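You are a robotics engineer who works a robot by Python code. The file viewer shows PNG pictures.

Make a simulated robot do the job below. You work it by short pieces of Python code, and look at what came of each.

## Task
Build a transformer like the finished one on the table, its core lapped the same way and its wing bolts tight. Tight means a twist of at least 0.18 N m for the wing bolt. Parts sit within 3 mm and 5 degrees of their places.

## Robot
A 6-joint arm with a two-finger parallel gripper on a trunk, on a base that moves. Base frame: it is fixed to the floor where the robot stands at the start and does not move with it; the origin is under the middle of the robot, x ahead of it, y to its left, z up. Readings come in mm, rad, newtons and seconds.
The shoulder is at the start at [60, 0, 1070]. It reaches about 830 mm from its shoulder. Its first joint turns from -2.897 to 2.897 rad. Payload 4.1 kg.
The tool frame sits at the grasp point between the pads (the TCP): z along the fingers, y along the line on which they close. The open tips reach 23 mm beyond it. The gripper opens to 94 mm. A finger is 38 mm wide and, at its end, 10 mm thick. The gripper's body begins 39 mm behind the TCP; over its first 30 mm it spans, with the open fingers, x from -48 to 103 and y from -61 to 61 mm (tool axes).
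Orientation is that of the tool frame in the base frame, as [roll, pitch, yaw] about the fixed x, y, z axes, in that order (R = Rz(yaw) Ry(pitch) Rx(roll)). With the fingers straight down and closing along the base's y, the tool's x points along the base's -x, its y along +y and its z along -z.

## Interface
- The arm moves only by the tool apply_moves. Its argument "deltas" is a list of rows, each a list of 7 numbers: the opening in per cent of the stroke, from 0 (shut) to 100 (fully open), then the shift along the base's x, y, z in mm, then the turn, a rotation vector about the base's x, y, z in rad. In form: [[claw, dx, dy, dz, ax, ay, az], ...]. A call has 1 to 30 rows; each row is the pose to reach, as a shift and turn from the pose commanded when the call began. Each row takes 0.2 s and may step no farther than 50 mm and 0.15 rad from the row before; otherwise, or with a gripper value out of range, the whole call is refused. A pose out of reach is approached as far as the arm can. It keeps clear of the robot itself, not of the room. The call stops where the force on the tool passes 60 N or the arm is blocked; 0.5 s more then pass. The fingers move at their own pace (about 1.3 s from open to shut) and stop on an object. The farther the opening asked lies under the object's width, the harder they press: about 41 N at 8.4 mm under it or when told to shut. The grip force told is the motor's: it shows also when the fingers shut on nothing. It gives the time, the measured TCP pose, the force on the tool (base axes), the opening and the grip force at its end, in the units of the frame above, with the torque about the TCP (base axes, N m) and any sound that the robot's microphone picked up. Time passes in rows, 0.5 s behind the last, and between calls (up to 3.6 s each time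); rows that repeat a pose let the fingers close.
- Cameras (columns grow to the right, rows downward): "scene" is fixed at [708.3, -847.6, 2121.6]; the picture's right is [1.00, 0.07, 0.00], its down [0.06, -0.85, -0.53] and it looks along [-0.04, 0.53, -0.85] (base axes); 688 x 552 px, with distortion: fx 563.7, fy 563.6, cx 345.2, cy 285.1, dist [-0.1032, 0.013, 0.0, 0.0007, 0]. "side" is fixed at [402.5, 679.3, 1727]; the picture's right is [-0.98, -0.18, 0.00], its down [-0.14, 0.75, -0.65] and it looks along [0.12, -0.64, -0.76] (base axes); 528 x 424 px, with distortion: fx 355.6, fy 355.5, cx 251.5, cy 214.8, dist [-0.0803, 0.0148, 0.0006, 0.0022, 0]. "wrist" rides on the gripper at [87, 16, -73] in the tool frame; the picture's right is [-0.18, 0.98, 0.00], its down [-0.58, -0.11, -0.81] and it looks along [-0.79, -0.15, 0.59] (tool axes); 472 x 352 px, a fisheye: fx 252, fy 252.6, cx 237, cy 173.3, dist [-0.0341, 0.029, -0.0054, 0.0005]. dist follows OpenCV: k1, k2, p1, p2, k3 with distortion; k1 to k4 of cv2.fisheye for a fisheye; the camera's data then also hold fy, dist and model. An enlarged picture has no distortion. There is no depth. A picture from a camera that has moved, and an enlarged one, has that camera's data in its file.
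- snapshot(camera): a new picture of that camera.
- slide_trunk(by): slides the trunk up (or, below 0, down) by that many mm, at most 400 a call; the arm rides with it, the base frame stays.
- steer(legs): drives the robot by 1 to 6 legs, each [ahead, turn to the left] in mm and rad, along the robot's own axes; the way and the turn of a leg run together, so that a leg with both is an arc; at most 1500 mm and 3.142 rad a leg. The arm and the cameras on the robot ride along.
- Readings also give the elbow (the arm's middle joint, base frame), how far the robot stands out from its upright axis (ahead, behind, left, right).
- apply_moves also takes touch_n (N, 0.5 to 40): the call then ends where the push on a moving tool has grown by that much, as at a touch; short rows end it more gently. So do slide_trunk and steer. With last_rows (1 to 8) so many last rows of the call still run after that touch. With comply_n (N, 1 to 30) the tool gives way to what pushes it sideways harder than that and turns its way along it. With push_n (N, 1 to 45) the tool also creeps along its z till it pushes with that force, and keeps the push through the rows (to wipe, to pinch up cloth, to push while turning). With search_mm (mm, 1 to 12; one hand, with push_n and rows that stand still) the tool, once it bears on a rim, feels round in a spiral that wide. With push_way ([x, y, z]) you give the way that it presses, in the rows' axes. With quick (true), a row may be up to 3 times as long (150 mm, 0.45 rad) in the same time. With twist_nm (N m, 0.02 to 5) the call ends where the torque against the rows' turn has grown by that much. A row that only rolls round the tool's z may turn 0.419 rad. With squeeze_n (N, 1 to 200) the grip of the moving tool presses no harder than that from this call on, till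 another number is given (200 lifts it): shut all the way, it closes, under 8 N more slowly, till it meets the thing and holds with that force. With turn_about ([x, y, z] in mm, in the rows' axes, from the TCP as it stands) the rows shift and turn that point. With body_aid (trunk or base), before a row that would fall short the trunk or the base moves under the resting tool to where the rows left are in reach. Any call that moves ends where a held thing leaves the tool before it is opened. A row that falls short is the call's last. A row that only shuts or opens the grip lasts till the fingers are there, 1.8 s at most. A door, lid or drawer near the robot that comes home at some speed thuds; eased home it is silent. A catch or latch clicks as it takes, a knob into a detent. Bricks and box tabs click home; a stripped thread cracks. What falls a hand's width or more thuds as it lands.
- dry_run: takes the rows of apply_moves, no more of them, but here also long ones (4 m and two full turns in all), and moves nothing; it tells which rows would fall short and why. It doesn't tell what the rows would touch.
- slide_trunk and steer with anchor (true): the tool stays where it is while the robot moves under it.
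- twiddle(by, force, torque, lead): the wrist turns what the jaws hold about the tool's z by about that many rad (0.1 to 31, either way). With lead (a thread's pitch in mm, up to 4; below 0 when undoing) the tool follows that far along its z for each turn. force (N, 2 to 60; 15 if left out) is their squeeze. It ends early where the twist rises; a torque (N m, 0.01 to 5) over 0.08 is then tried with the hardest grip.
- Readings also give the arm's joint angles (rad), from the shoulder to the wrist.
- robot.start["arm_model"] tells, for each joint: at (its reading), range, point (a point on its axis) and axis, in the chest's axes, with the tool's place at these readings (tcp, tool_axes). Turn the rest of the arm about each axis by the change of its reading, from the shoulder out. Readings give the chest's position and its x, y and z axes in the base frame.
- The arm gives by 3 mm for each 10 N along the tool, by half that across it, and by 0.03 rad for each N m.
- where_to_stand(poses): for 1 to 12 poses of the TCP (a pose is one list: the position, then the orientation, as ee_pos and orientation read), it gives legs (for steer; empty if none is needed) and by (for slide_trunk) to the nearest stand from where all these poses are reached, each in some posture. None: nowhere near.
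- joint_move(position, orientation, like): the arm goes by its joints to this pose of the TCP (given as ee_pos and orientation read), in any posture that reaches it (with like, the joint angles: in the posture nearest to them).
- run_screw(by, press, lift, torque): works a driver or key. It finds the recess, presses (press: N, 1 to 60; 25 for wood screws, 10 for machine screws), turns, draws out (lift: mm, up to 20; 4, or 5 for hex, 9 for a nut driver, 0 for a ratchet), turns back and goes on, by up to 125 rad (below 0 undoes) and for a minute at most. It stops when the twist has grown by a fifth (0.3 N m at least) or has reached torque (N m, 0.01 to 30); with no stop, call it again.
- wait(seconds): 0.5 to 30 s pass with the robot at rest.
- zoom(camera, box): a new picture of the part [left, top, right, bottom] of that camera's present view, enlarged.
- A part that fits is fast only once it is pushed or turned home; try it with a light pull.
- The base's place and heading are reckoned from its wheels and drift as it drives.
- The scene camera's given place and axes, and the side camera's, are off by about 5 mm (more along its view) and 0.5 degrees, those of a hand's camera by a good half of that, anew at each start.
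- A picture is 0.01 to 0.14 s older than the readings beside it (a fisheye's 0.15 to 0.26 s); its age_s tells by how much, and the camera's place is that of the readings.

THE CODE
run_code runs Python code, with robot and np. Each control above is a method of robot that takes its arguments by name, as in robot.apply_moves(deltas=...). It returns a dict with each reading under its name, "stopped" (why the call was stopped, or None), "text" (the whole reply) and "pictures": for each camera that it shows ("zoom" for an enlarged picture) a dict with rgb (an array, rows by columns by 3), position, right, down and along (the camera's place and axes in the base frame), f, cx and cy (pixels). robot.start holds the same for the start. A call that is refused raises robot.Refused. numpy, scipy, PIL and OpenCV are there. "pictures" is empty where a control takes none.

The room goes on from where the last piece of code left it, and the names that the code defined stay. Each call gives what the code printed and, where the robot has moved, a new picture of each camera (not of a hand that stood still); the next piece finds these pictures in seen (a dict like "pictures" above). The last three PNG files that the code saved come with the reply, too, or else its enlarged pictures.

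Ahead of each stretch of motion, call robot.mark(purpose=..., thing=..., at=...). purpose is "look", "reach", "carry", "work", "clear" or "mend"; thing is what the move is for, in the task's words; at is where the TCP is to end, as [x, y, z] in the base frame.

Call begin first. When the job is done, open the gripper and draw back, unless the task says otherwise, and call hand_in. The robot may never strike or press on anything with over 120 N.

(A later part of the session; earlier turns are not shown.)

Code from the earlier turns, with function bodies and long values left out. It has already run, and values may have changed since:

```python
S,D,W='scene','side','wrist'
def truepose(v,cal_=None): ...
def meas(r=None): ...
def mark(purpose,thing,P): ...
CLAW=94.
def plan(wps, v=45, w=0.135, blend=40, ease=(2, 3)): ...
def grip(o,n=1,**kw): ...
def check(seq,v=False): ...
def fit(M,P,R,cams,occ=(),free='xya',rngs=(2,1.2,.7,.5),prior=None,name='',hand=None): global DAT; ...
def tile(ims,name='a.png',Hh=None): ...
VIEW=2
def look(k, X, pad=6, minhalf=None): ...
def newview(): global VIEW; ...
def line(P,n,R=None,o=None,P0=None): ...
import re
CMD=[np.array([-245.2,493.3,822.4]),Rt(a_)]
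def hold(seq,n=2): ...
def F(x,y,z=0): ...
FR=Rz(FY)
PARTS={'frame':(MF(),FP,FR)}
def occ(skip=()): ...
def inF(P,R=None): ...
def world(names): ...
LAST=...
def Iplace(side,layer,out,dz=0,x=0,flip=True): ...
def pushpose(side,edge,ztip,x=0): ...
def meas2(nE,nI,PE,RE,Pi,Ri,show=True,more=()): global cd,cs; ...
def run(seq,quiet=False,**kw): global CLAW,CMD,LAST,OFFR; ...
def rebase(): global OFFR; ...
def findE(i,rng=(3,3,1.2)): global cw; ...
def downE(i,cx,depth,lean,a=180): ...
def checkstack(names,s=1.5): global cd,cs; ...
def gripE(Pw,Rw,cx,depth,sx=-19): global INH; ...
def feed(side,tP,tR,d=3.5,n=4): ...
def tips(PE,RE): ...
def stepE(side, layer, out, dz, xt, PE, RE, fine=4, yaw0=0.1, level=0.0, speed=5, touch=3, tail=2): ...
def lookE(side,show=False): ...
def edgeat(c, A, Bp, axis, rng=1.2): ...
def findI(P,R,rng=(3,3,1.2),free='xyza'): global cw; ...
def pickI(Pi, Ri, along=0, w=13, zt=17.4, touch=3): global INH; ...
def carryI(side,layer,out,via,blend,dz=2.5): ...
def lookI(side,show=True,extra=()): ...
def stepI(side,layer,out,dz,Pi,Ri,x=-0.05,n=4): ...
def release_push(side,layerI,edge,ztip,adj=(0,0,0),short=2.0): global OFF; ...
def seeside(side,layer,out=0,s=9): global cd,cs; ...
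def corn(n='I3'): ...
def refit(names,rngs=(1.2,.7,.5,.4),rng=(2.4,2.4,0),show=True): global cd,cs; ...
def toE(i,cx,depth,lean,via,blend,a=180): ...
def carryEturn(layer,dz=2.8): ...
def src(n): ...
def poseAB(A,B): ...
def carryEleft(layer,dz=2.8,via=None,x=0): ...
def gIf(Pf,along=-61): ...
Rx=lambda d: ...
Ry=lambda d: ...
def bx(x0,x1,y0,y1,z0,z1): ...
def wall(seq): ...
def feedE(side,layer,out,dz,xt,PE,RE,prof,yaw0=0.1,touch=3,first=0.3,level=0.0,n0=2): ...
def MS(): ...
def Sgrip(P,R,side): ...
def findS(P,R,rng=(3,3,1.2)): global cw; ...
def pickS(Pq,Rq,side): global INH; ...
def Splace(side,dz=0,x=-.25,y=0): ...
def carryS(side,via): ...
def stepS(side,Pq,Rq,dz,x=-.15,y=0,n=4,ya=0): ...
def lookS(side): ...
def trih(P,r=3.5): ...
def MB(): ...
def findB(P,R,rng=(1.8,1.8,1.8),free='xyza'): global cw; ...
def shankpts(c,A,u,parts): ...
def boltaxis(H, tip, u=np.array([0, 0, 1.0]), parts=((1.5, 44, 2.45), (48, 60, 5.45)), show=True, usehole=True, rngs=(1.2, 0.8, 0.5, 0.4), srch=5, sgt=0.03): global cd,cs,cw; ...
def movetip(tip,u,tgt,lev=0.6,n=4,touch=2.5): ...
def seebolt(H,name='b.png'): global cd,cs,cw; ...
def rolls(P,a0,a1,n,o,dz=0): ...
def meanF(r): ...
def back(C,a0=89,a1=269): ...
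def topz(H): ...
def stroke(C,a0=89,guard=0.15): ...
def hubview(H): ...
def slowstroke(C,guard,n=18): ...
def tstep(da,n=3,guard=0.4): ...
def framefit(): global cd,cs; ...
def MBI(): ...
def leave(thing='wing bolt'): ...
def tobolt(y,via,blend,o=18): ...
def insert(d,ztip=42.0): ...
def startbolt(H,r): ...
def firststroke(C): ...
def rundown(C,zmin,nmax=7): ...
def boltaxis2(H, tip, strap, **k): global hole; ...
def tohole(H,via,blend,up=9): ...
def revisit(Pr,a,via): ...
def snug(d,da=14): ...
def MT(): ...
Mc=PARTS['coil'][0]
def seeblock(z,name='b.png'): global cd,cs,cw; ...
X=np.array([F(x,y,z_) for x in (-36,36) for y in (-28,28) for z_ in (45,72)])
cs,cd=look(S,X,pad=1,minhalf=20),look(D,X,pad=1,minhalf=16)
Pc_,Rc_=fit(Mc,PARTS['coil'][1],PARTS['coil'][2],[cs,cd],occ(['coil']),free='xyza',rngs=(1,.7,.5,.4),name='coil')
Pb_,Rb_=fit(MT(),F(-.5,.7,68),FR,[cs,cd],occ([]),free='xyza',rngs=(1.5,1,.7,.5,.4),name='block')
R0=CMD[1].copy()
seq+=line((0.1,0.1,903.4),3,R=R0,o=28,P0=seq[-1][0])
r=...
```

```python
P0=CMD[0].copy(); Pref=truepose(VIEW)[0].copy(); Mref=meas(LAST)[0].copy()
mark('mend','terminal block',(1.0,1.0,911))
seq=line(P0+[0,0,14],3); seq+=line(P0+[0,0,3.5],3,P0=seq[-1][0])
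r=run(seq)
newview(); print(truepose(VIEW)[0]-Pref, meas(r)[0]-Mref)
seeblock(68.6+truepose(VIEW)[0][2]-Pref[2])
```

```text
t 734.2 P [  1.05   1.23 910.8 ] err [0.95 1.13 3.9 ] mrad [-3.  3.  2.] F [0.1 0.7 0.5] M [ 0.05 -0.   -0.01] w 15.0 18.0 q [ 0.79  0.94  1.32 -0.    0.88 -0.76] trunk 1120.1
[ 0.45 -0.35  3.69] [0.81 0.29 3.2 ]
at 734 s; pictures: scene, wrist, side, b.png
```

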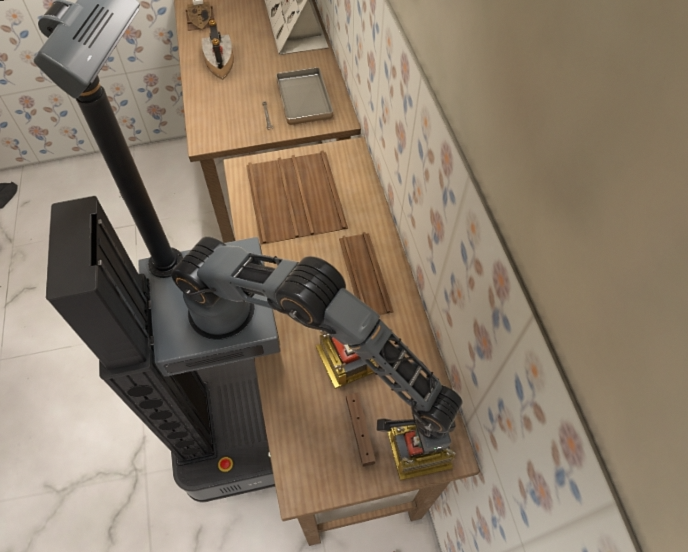

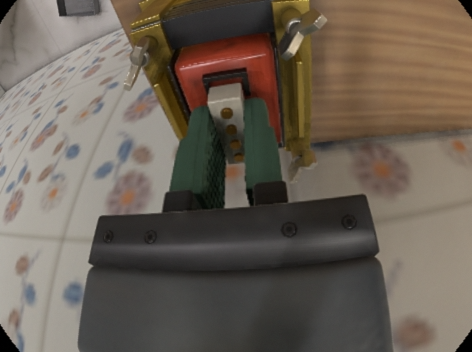

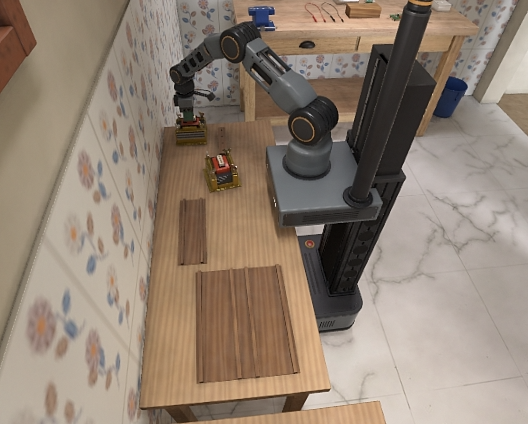

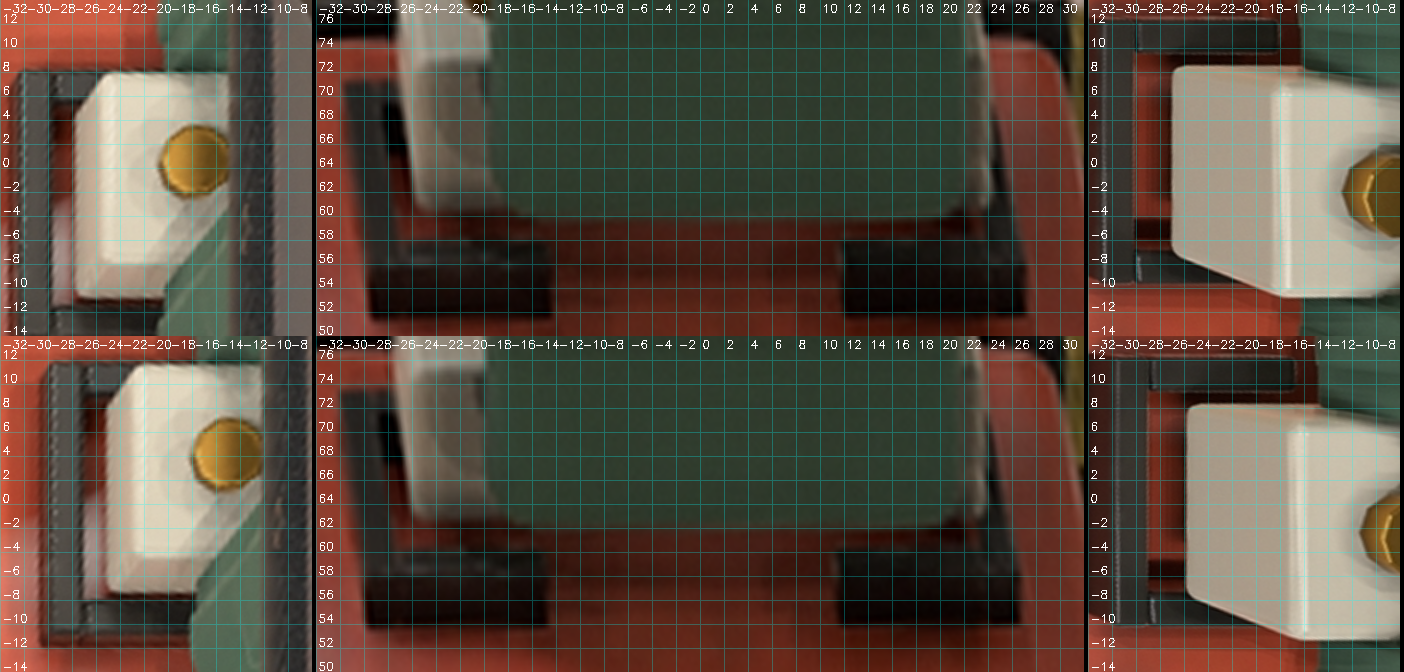

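```python
Pq=CMD[0]+[-0.9,0.3,-0.4]
seq=line(Pq,2); seq+=line(Pq+[0,0,-4.6],7,P0=Pq)
r=run(seq,touch_n=3)
newview(); print(truepose(VIEW)[0]-Pref, meas(r)[0]-Mref)
seeblock(68.6+truepose(VIEW)[0][2]-Pref[2])
```

```text
t 736.2 P [  0.07   0.36 907.9 ] err [ 0.87 -0.04  6.  ] mrad [-3.  3.  2.] F [-0.03 -0.82  1.2 ] M [ 0.01  0.02 -0.02] w 15.0 18.4 q [ 0.79  0.94  1.33 -0.    0.87 -0.76] trunk 1120.1
[-1.01 -0.46  0.17] [-0.16 -0.58  0.3 ]
at 736 s; pictures: scene, wrist, side, b.png
```

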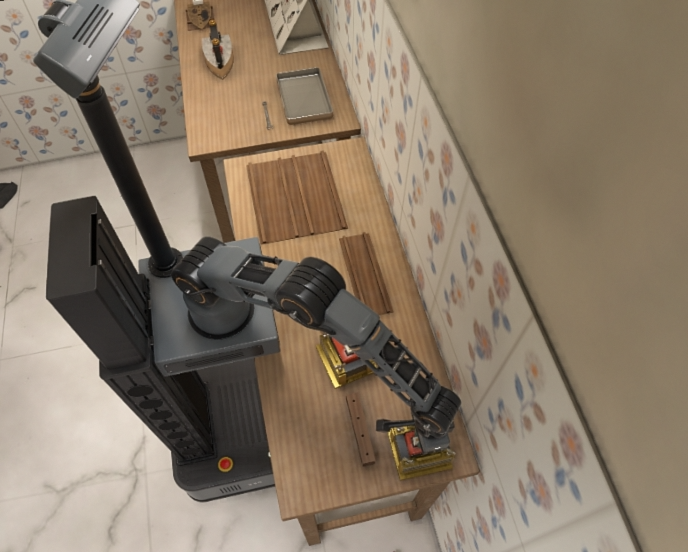

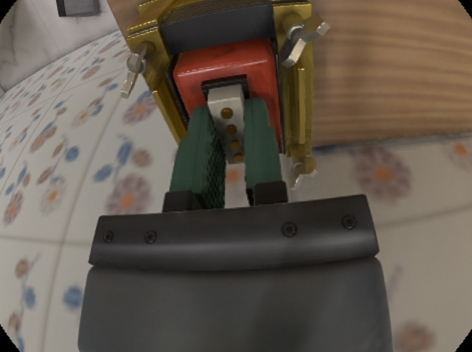

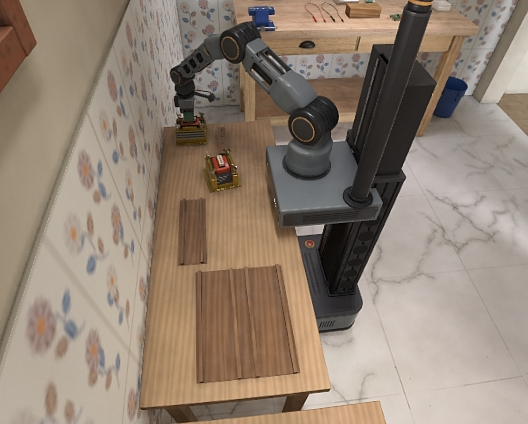

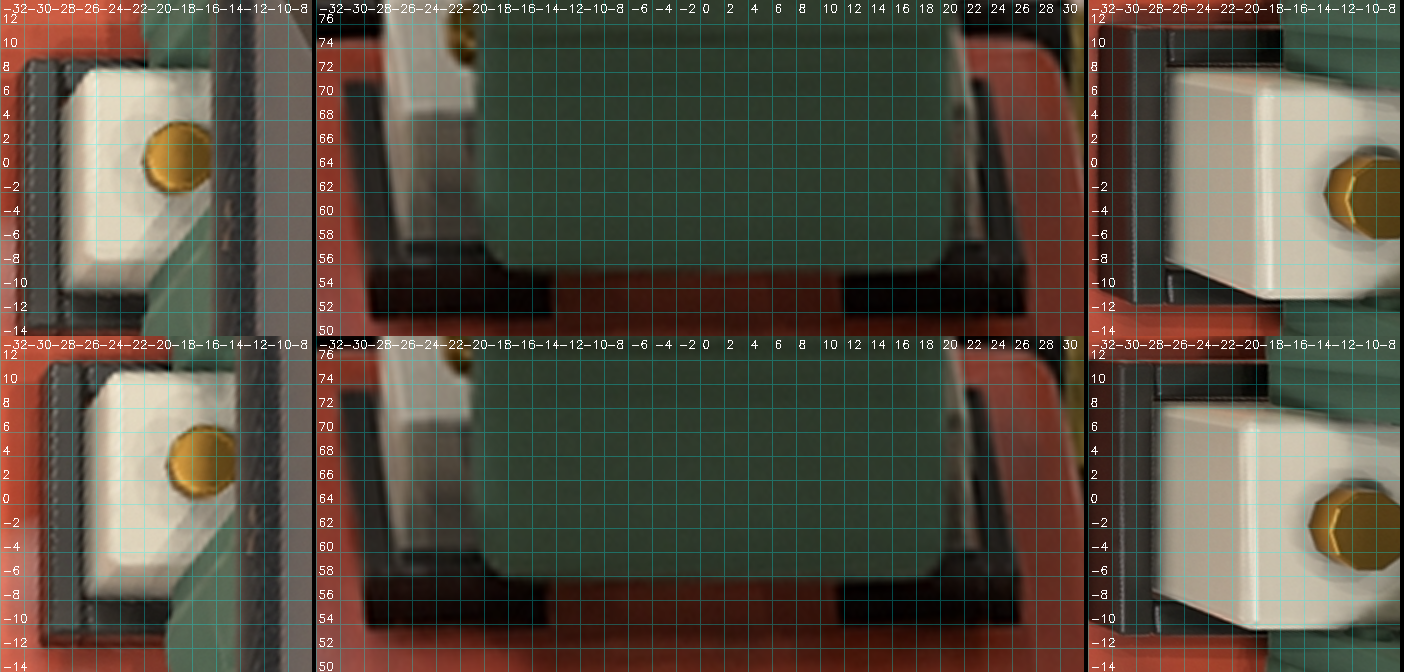

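```python
mark('mend','terminal block',(0.6,0.8,906.5))
r=run(hold(line(CMD[0]+[0,0.2,-8.5],10),2),touch_n=22)
newview(); print(truepose(VIEW)[0]-Pref, meas(r)[0]-Mref, CMD[0])
seeblock(67.5)
```

```text
t 738.8 P [  0.47  -0.06 905.3 ] err [ 1.27 -0.66 11.9 ] mrad [-4. -2.  1.] F [ 1.08 -0.21 16.9 ] M [-0.03  0.09  0.  ] w 15.0 18.3 q [ 0.79  0.95  1.33 -0.01  0.86 -0.76] trunk 1119.1
   >> mean force: [0.16, -0.58, 15.85]
   >> heard: snap
[-1.06 -1.39 -1.87] [ 0.23 -1.   -2.3 ] [ -0.8   0.6 893.4]
at 739 s; pictures: scene, wrist, side, b.png
```

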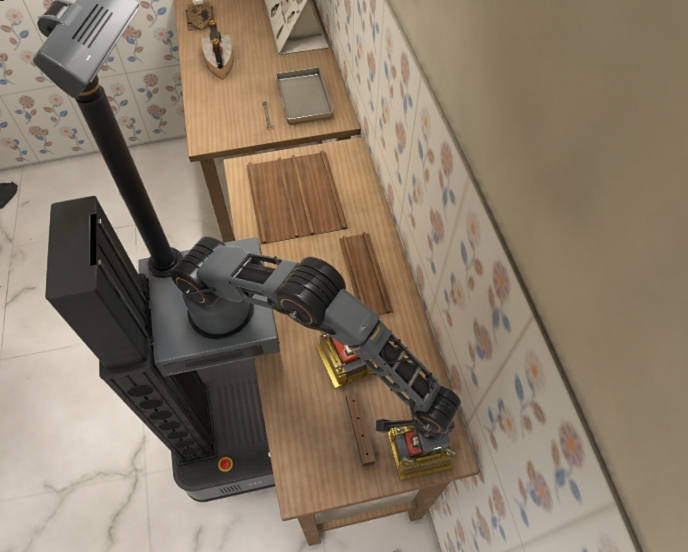

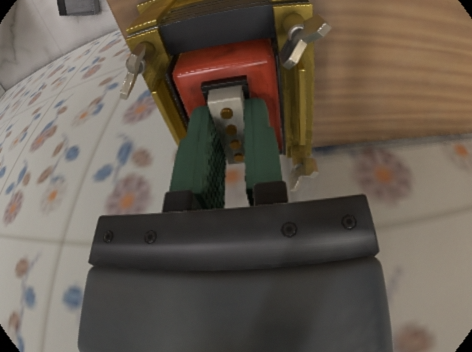

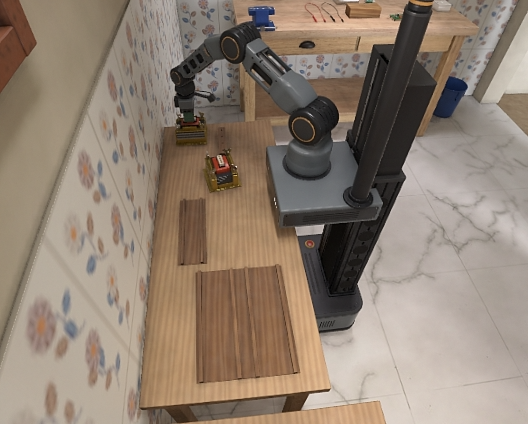

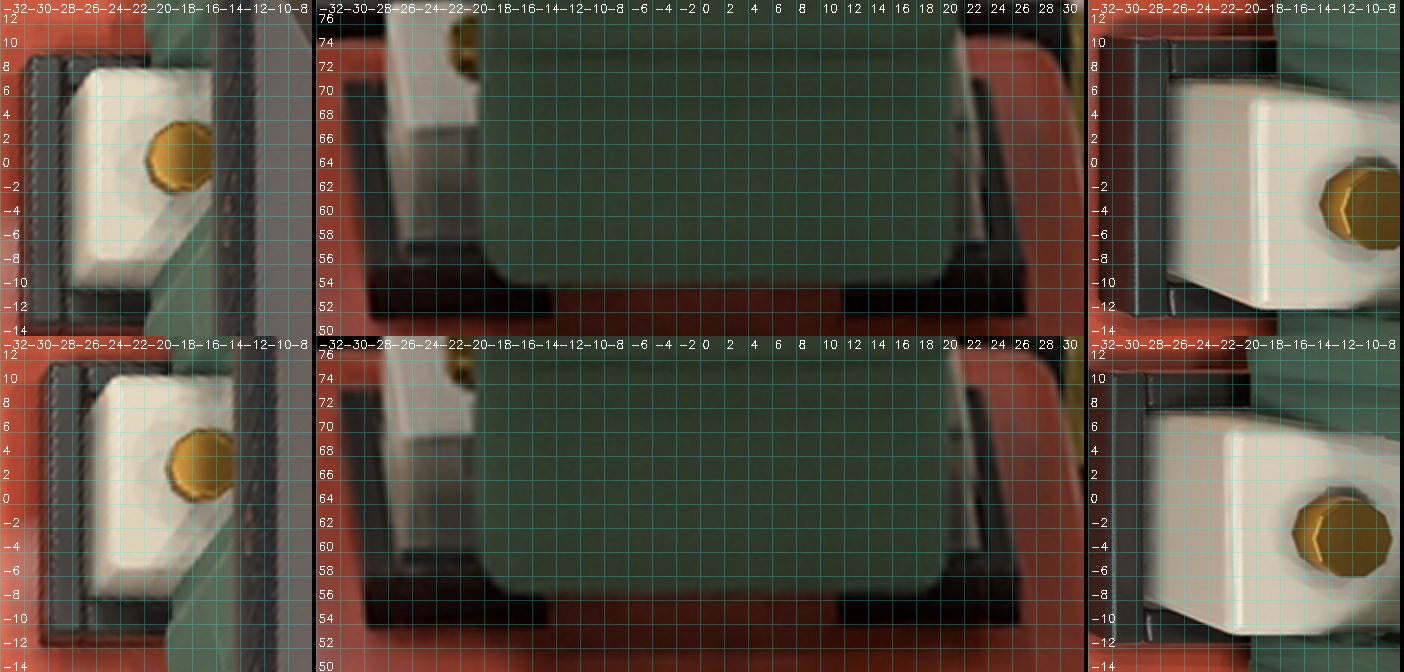

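```python
mark('work','terminal block',(0.6,0.5,906))
def mf(r):
    m=re.search(r'mean force: \[([^\]]*)\]',r['text']); return float(m.group(1).split(',')[2]) if m else r['contact_force'][2]
xy=np.array([-0.6,0.3])
r=run(hold(line((*xy,903.6),5),2))
for i in range(4):
    if r.get('heard') or r['stopped'] or mf(r)<-4.6: break
    dz=float(np.clip((mf(r)+5.3)/2.1,0.6,1.6))
    r=run(hold(line(CMD[0]+[0,0,dz],1),2))
print('pull',mf(r),r.get('heard'),CMD[0])
if not r.get('heard'):
    r=run(hold(line((*xy,900.0),2),2))
newview(); seeblock(67.5)
```

```text
t 740.3 P [  0.54  -0.19 905.4 ] err [ 1.14 -0.49  1.8 ] mrad [-4.  1.  3.] F [-0.59 -0.25 -4.5 ] M [-0.09 -0.08 -0.02] w 15.0 17.9 q [ 0.79  0.94  1.33 -0.01  0.87 -0.76] trunk 1119.9
   >> mean force: [0.02, -0.87, -4.75]
pull -4.75 None [ -0.6   0.3 903.6]
t 741.2 P [  0.57  -0.09 905.3 ] err [ 1.17 -0.39  5.3 ] mrad [-4.  1.  3.] F [-1.28 -1.92  3.5 ] M [-0.05  0.05  0.  ] w 15.0 18.3 q [ 0.78  0.95  1.33 -0.01  0.87 -0.75] trunk 1120.4
   >> mean force: [-1.48, -1.89, 2.85]
at 741 s; pictures: scene, wrist, side, b.png
```

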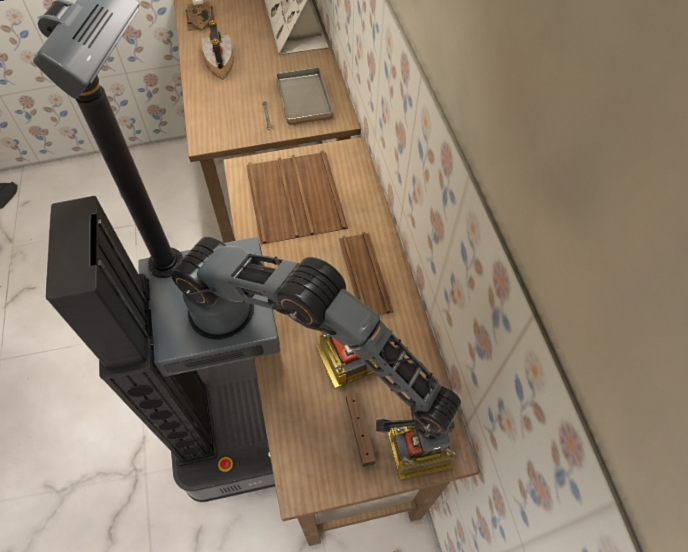

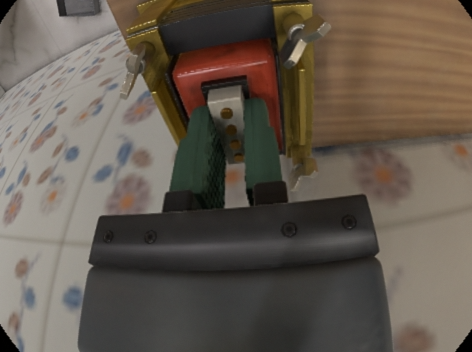

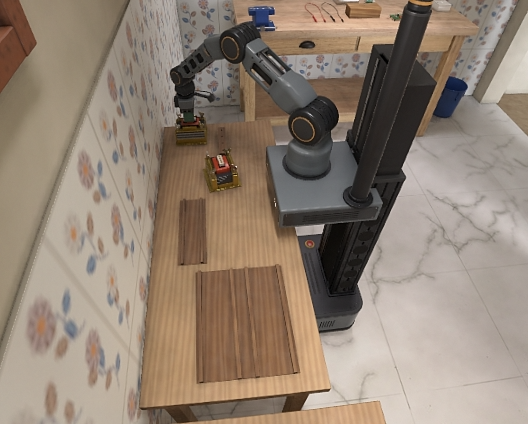

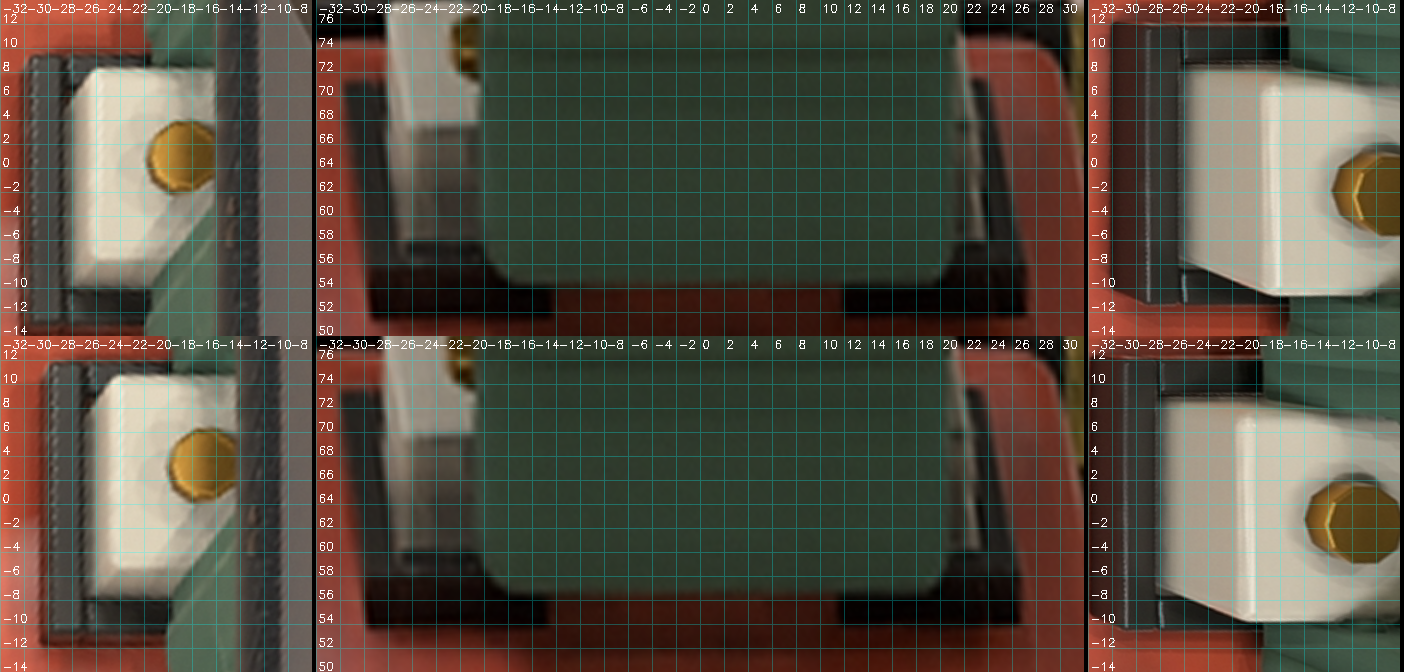

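```python
mark('clear','terminal block',(-150,20,1030))
r=grip(28)
newview(); seeblock(67.5)
```

```text
t 742.4 P [  0.66  -0.12 905.4 ] err [ 1.26 -0.42  5.4 ] mrad [-4.  1.  4.] F [ 0.3   1.06 -0.7 ] M [-0.03 -0.    0.02] w 28.1 0.0 q [ 0.79  0.94  1.33 -0.    0.87 -0.76] trunk 1120.3
   >> mean force: [-0.38, -0.06, -0.28]
at 742 s; pictures: scene, wrist, side, b.png
```

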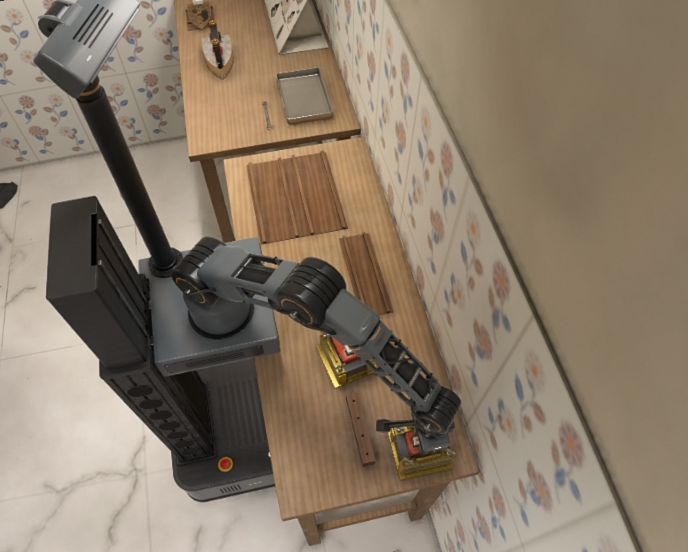

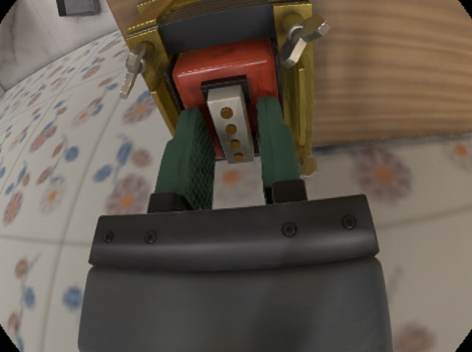

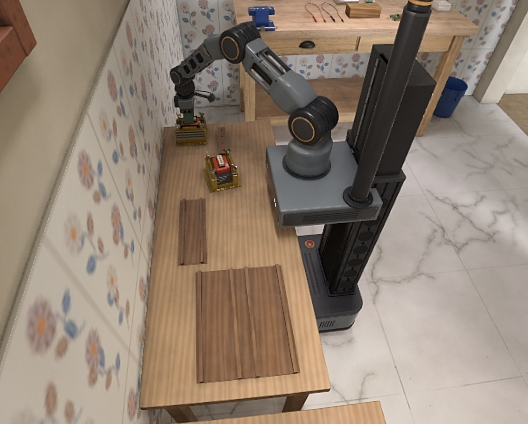

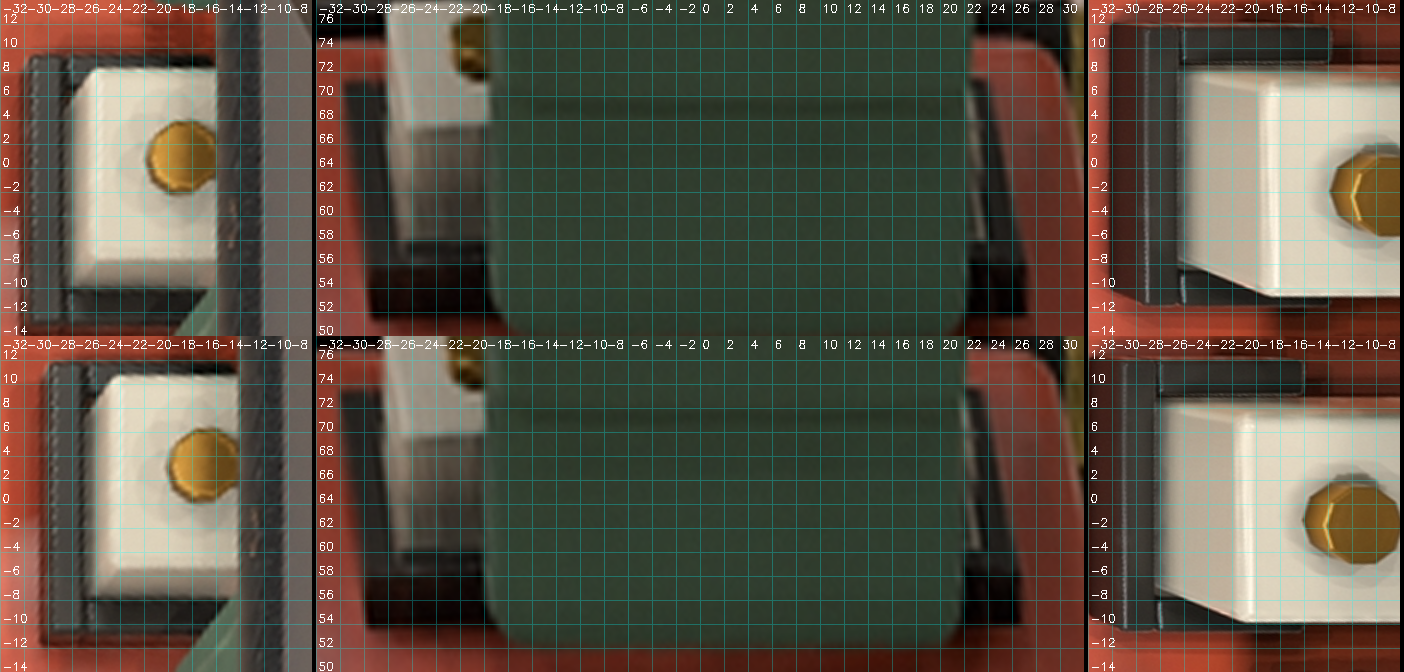

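```python
P0=CMD[0].copy(); R0=CMD[1].copy()
seq=plan([(P0+[0,0,76],R0,28),((-150,20,1030),R0,94)],v=38,blend=25,ease=(3,3))
assert min(o for _,_,o in seq)>=27.9
if check(seq) and wall(seq)<125:
    r=run(seq)
newview()
X=np.array([F(x,y,z_) for x in (-36,36) for y in (-28,28) for z_ in (45,72)])
cs,cd=look(S,X,pad=1,minhalf=20),look(D,X,pad=1,minhalf=16)
Pc_,Rc_=fit(Mc,PARTS['coil'][1],PARTS['coil'][2],[cs,cd],occ(['coil']),free='xyza',rngs=(1,.7,.5,.4),name='coil'); print(inF(Pc_,Rc_))
Pb_,Rb_=fit(MT(),F(-.5,.7,68),FR,[cs,cd],occ([]),free='xyza',rngs=(1.5,1,.7,.5,.4),name='block'); print(inF(Pb_,Rb_), (Pb_-Pc_)@Rc_)
seeblock(67.5)
framefit()
z1=robot.zoom(camera='wrist',box=[185,60,300,180])
z2=robot.zoom(camera='scene',box=[380,405,470,485])
z3=robot.zoom(camera='side',box=[160,100,250,200])
tile([z['pictures']['zoom']['rgb'] for z in (z1,z2,z3)],'a.png')
```

```text
rows 10 wrist dist 452..555 ik err 0.0 margins [1.87 1.12 0.73 2.86 1.04 2.04] max dq [0.04 0.09 0.12 0.   0.04 0.04] end [ 1.    0.42  0.    1.84  0.    0.89 -0.97]
t 744.9 P [-150.36   22.36 1032.6 ] err [-0.36  2.36  2.6 ] mrad [-2. -2.  3.] F [-0.3  0.4  1.3] M [-0.04  0.03 -0.04] w 93.9 0.1 q [ 0.99  0.4   1.84  0.    0.89 -0.97] trunk 1120.3
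coil P [  0.61   1.13 876.96] rpy [ 0.    0.   -1.25] n [141, 109] med 0.67
(array([-0.97,  0.57, 53.81]), array([ 0.  ,  0.  , -0.42]))
block P [  0.88   1.16 890.61] rpy [ 0.    0.   -0.89] n [167, 165] med 0.83
(array([-0.71,  0.61, 67.45]), array([ 0.  ,  0.  , -0.07])) [ 0.27  0.04 13.64]
frame P [  1.69   0.65 823.15] rpy [ 0.    0.   -0.82] n [288, 292] med 0.93
   in frame [0.12 0.11 0.  ] [0.   0.   0.01]
at 745 s; pictures: scene, wrist, side, b.png, a.png
```

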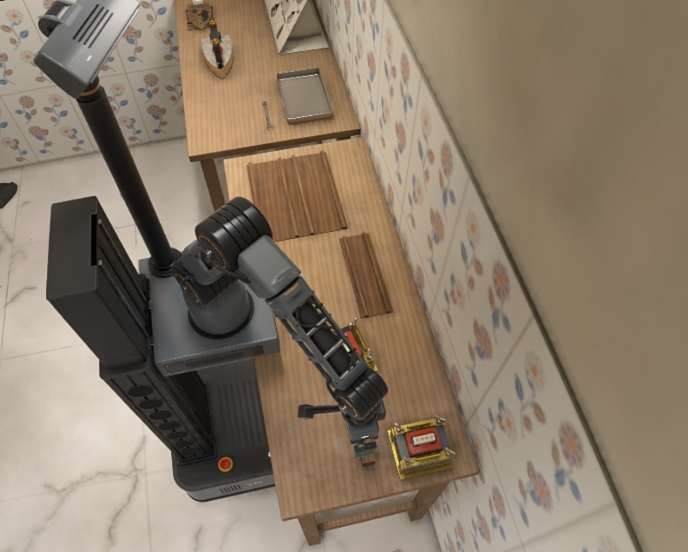

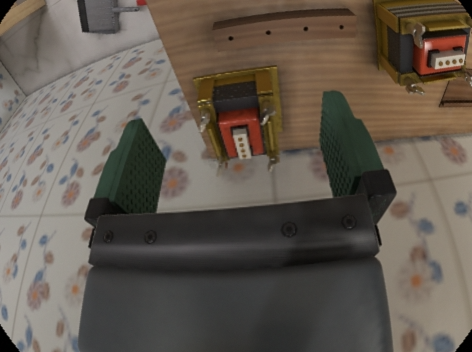

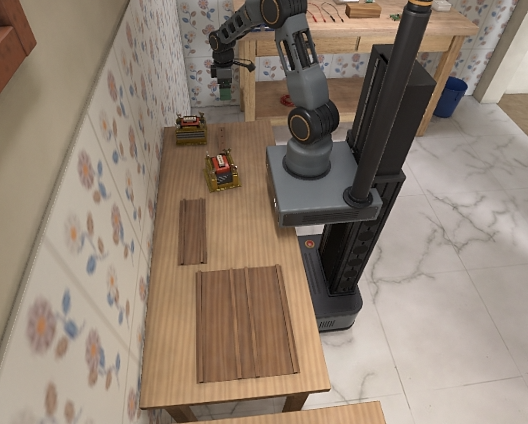

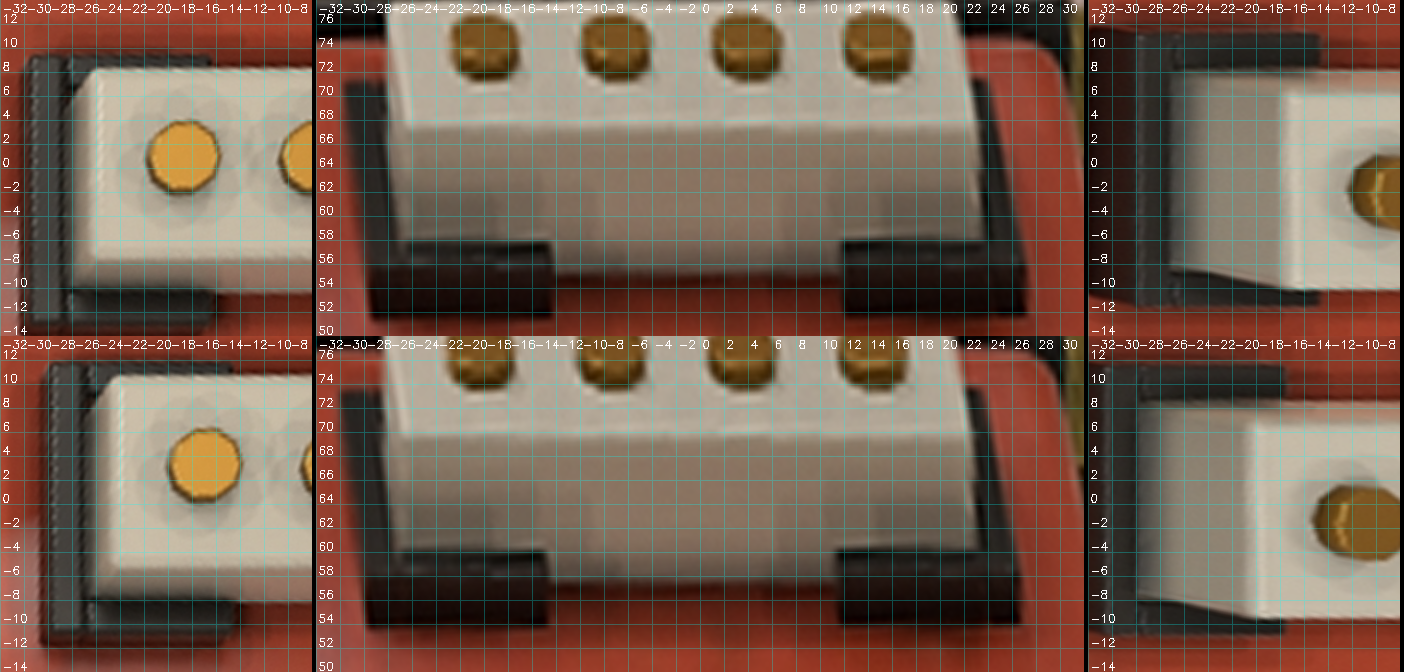

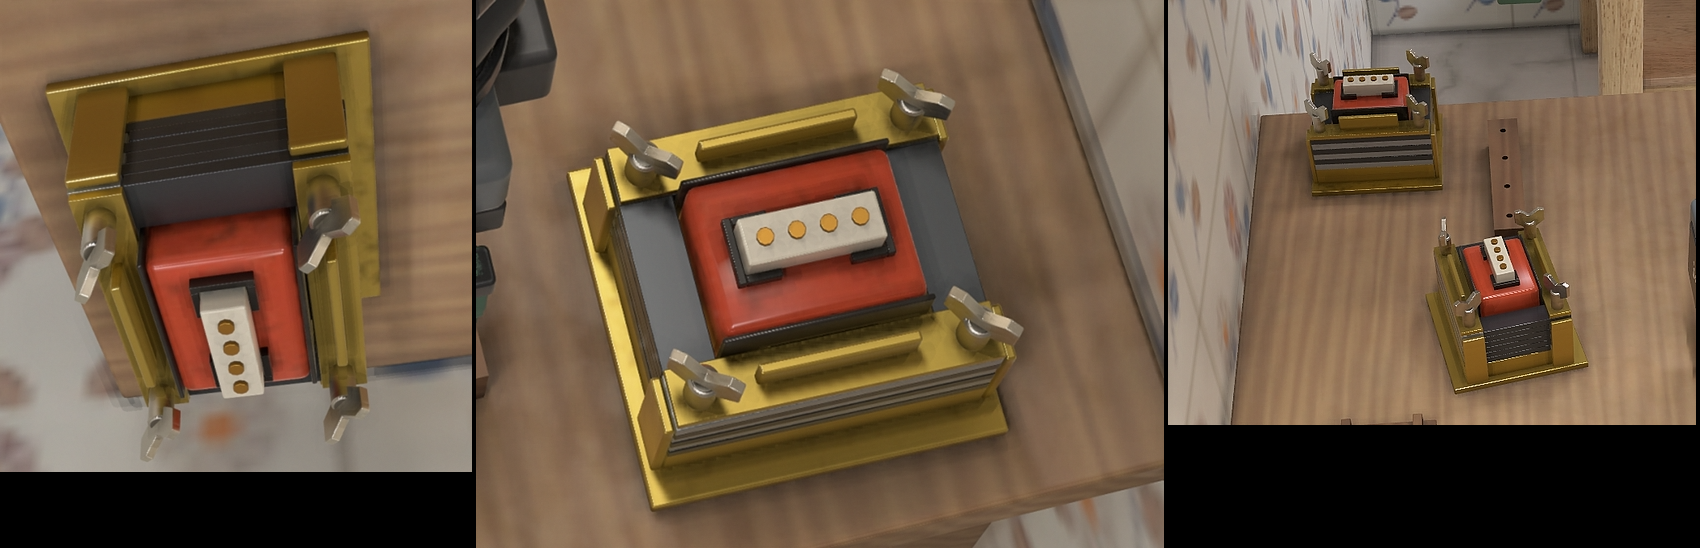

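```python
r=robot.wait(seconds=3); print(r.get('heard'), r['width'])
for i in range(3):
    cs,cd=look(S,X,pad=1+i,minhalf=20),look(D,X,pad=1+i,minhalf=16)
    Pc_,Rc_=fit(Mc,PARTS['coil'][1],PARTS['coil'][2],[cs,cd],occ(['coil']),free='xyza',rngs=(.7,.5,.4),name='coil')
    Pb_,Rb_=fit(MT(),F(-.5,.7,68),FR,[cs,cd],occ([]),free='xyza',rngs=(1.5,1,.7,.5,.4),name='block'); print('  ',inF(Pc_),inF(Pb_))
z2=robot.zoom(camera='side',box=[172,108,212,148])
z3=robot.zoom(camera='side',box=[200,148,246,194])
tile([z['pictures']['zoom']['rgb'] for z in (z2,z3)],'a.png')
```

```text
None 93.9
coil P [  0.88   1.17 877.  ] rpy [ 0.   0.  -0.9] n [134, 110] med 0.62
block P [  0.87   1.16 890.61] rpy [ 0.    0.   -0.88] n [165, 166] med 0.84
   [-0.7   0.62 53.85] [-0.71  0.61 67.46]
coil P [  0.81   0.87 878.04] rpy [ 0.    0.   -1.01] n [141, 101] med 0.65
block P [  0.87   1.16 890.61] rpy [ 0.   0.  -0.9] n [165, 166] med 0.83
   [-0.77  0.32 54.89] [-0.71  0.61 67.45]
coil P [  0.8    0.86 878.04] rpy [ 0.    0.   -1.03] n [143, 100] med 0.62
block P [  0.87   1.16 890.61] rpy [ 0.    0.   -0.87] n [167, 166] med 0.87
   [-0.78  0.31 54.89] [-0.71  0.61 67.45]
at 748 s; pictures: scene, wrist, side, a.png
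```

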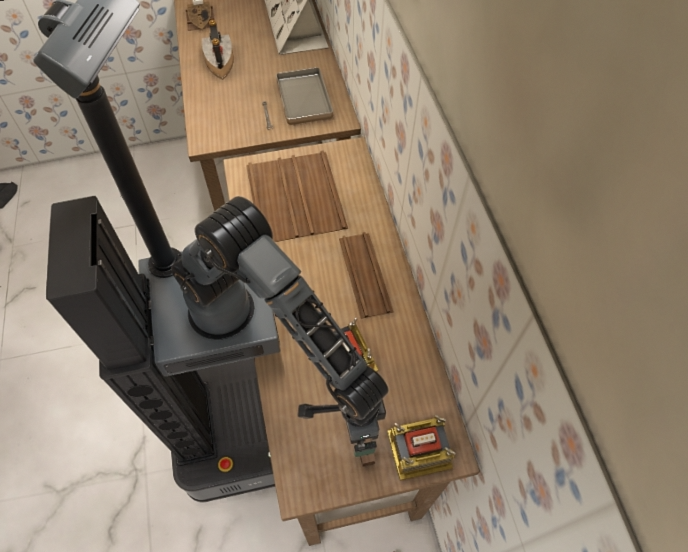

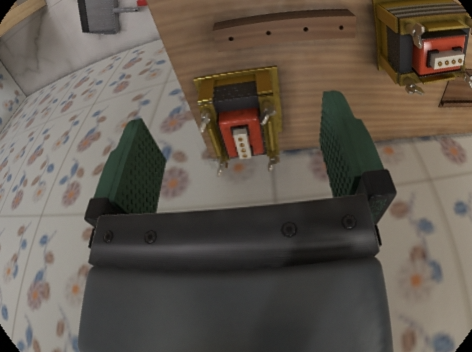

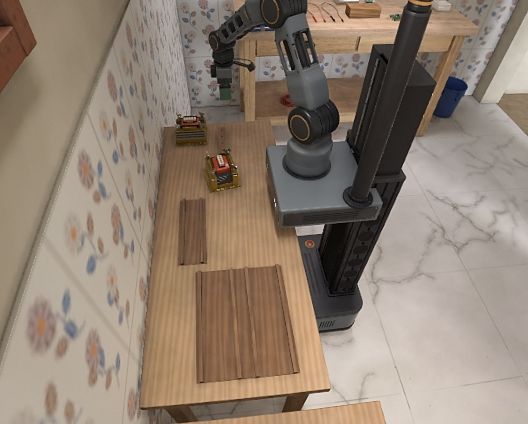

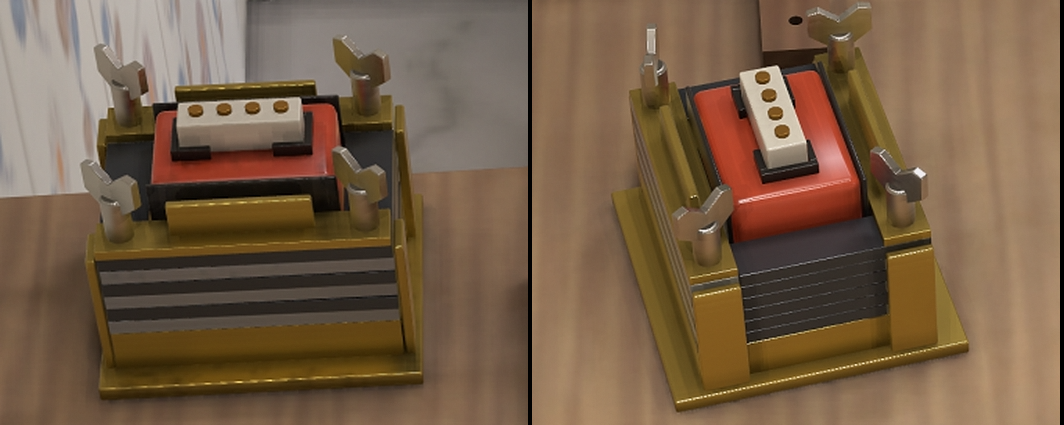

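Request:
hand_in()

```text
Handed in.
```

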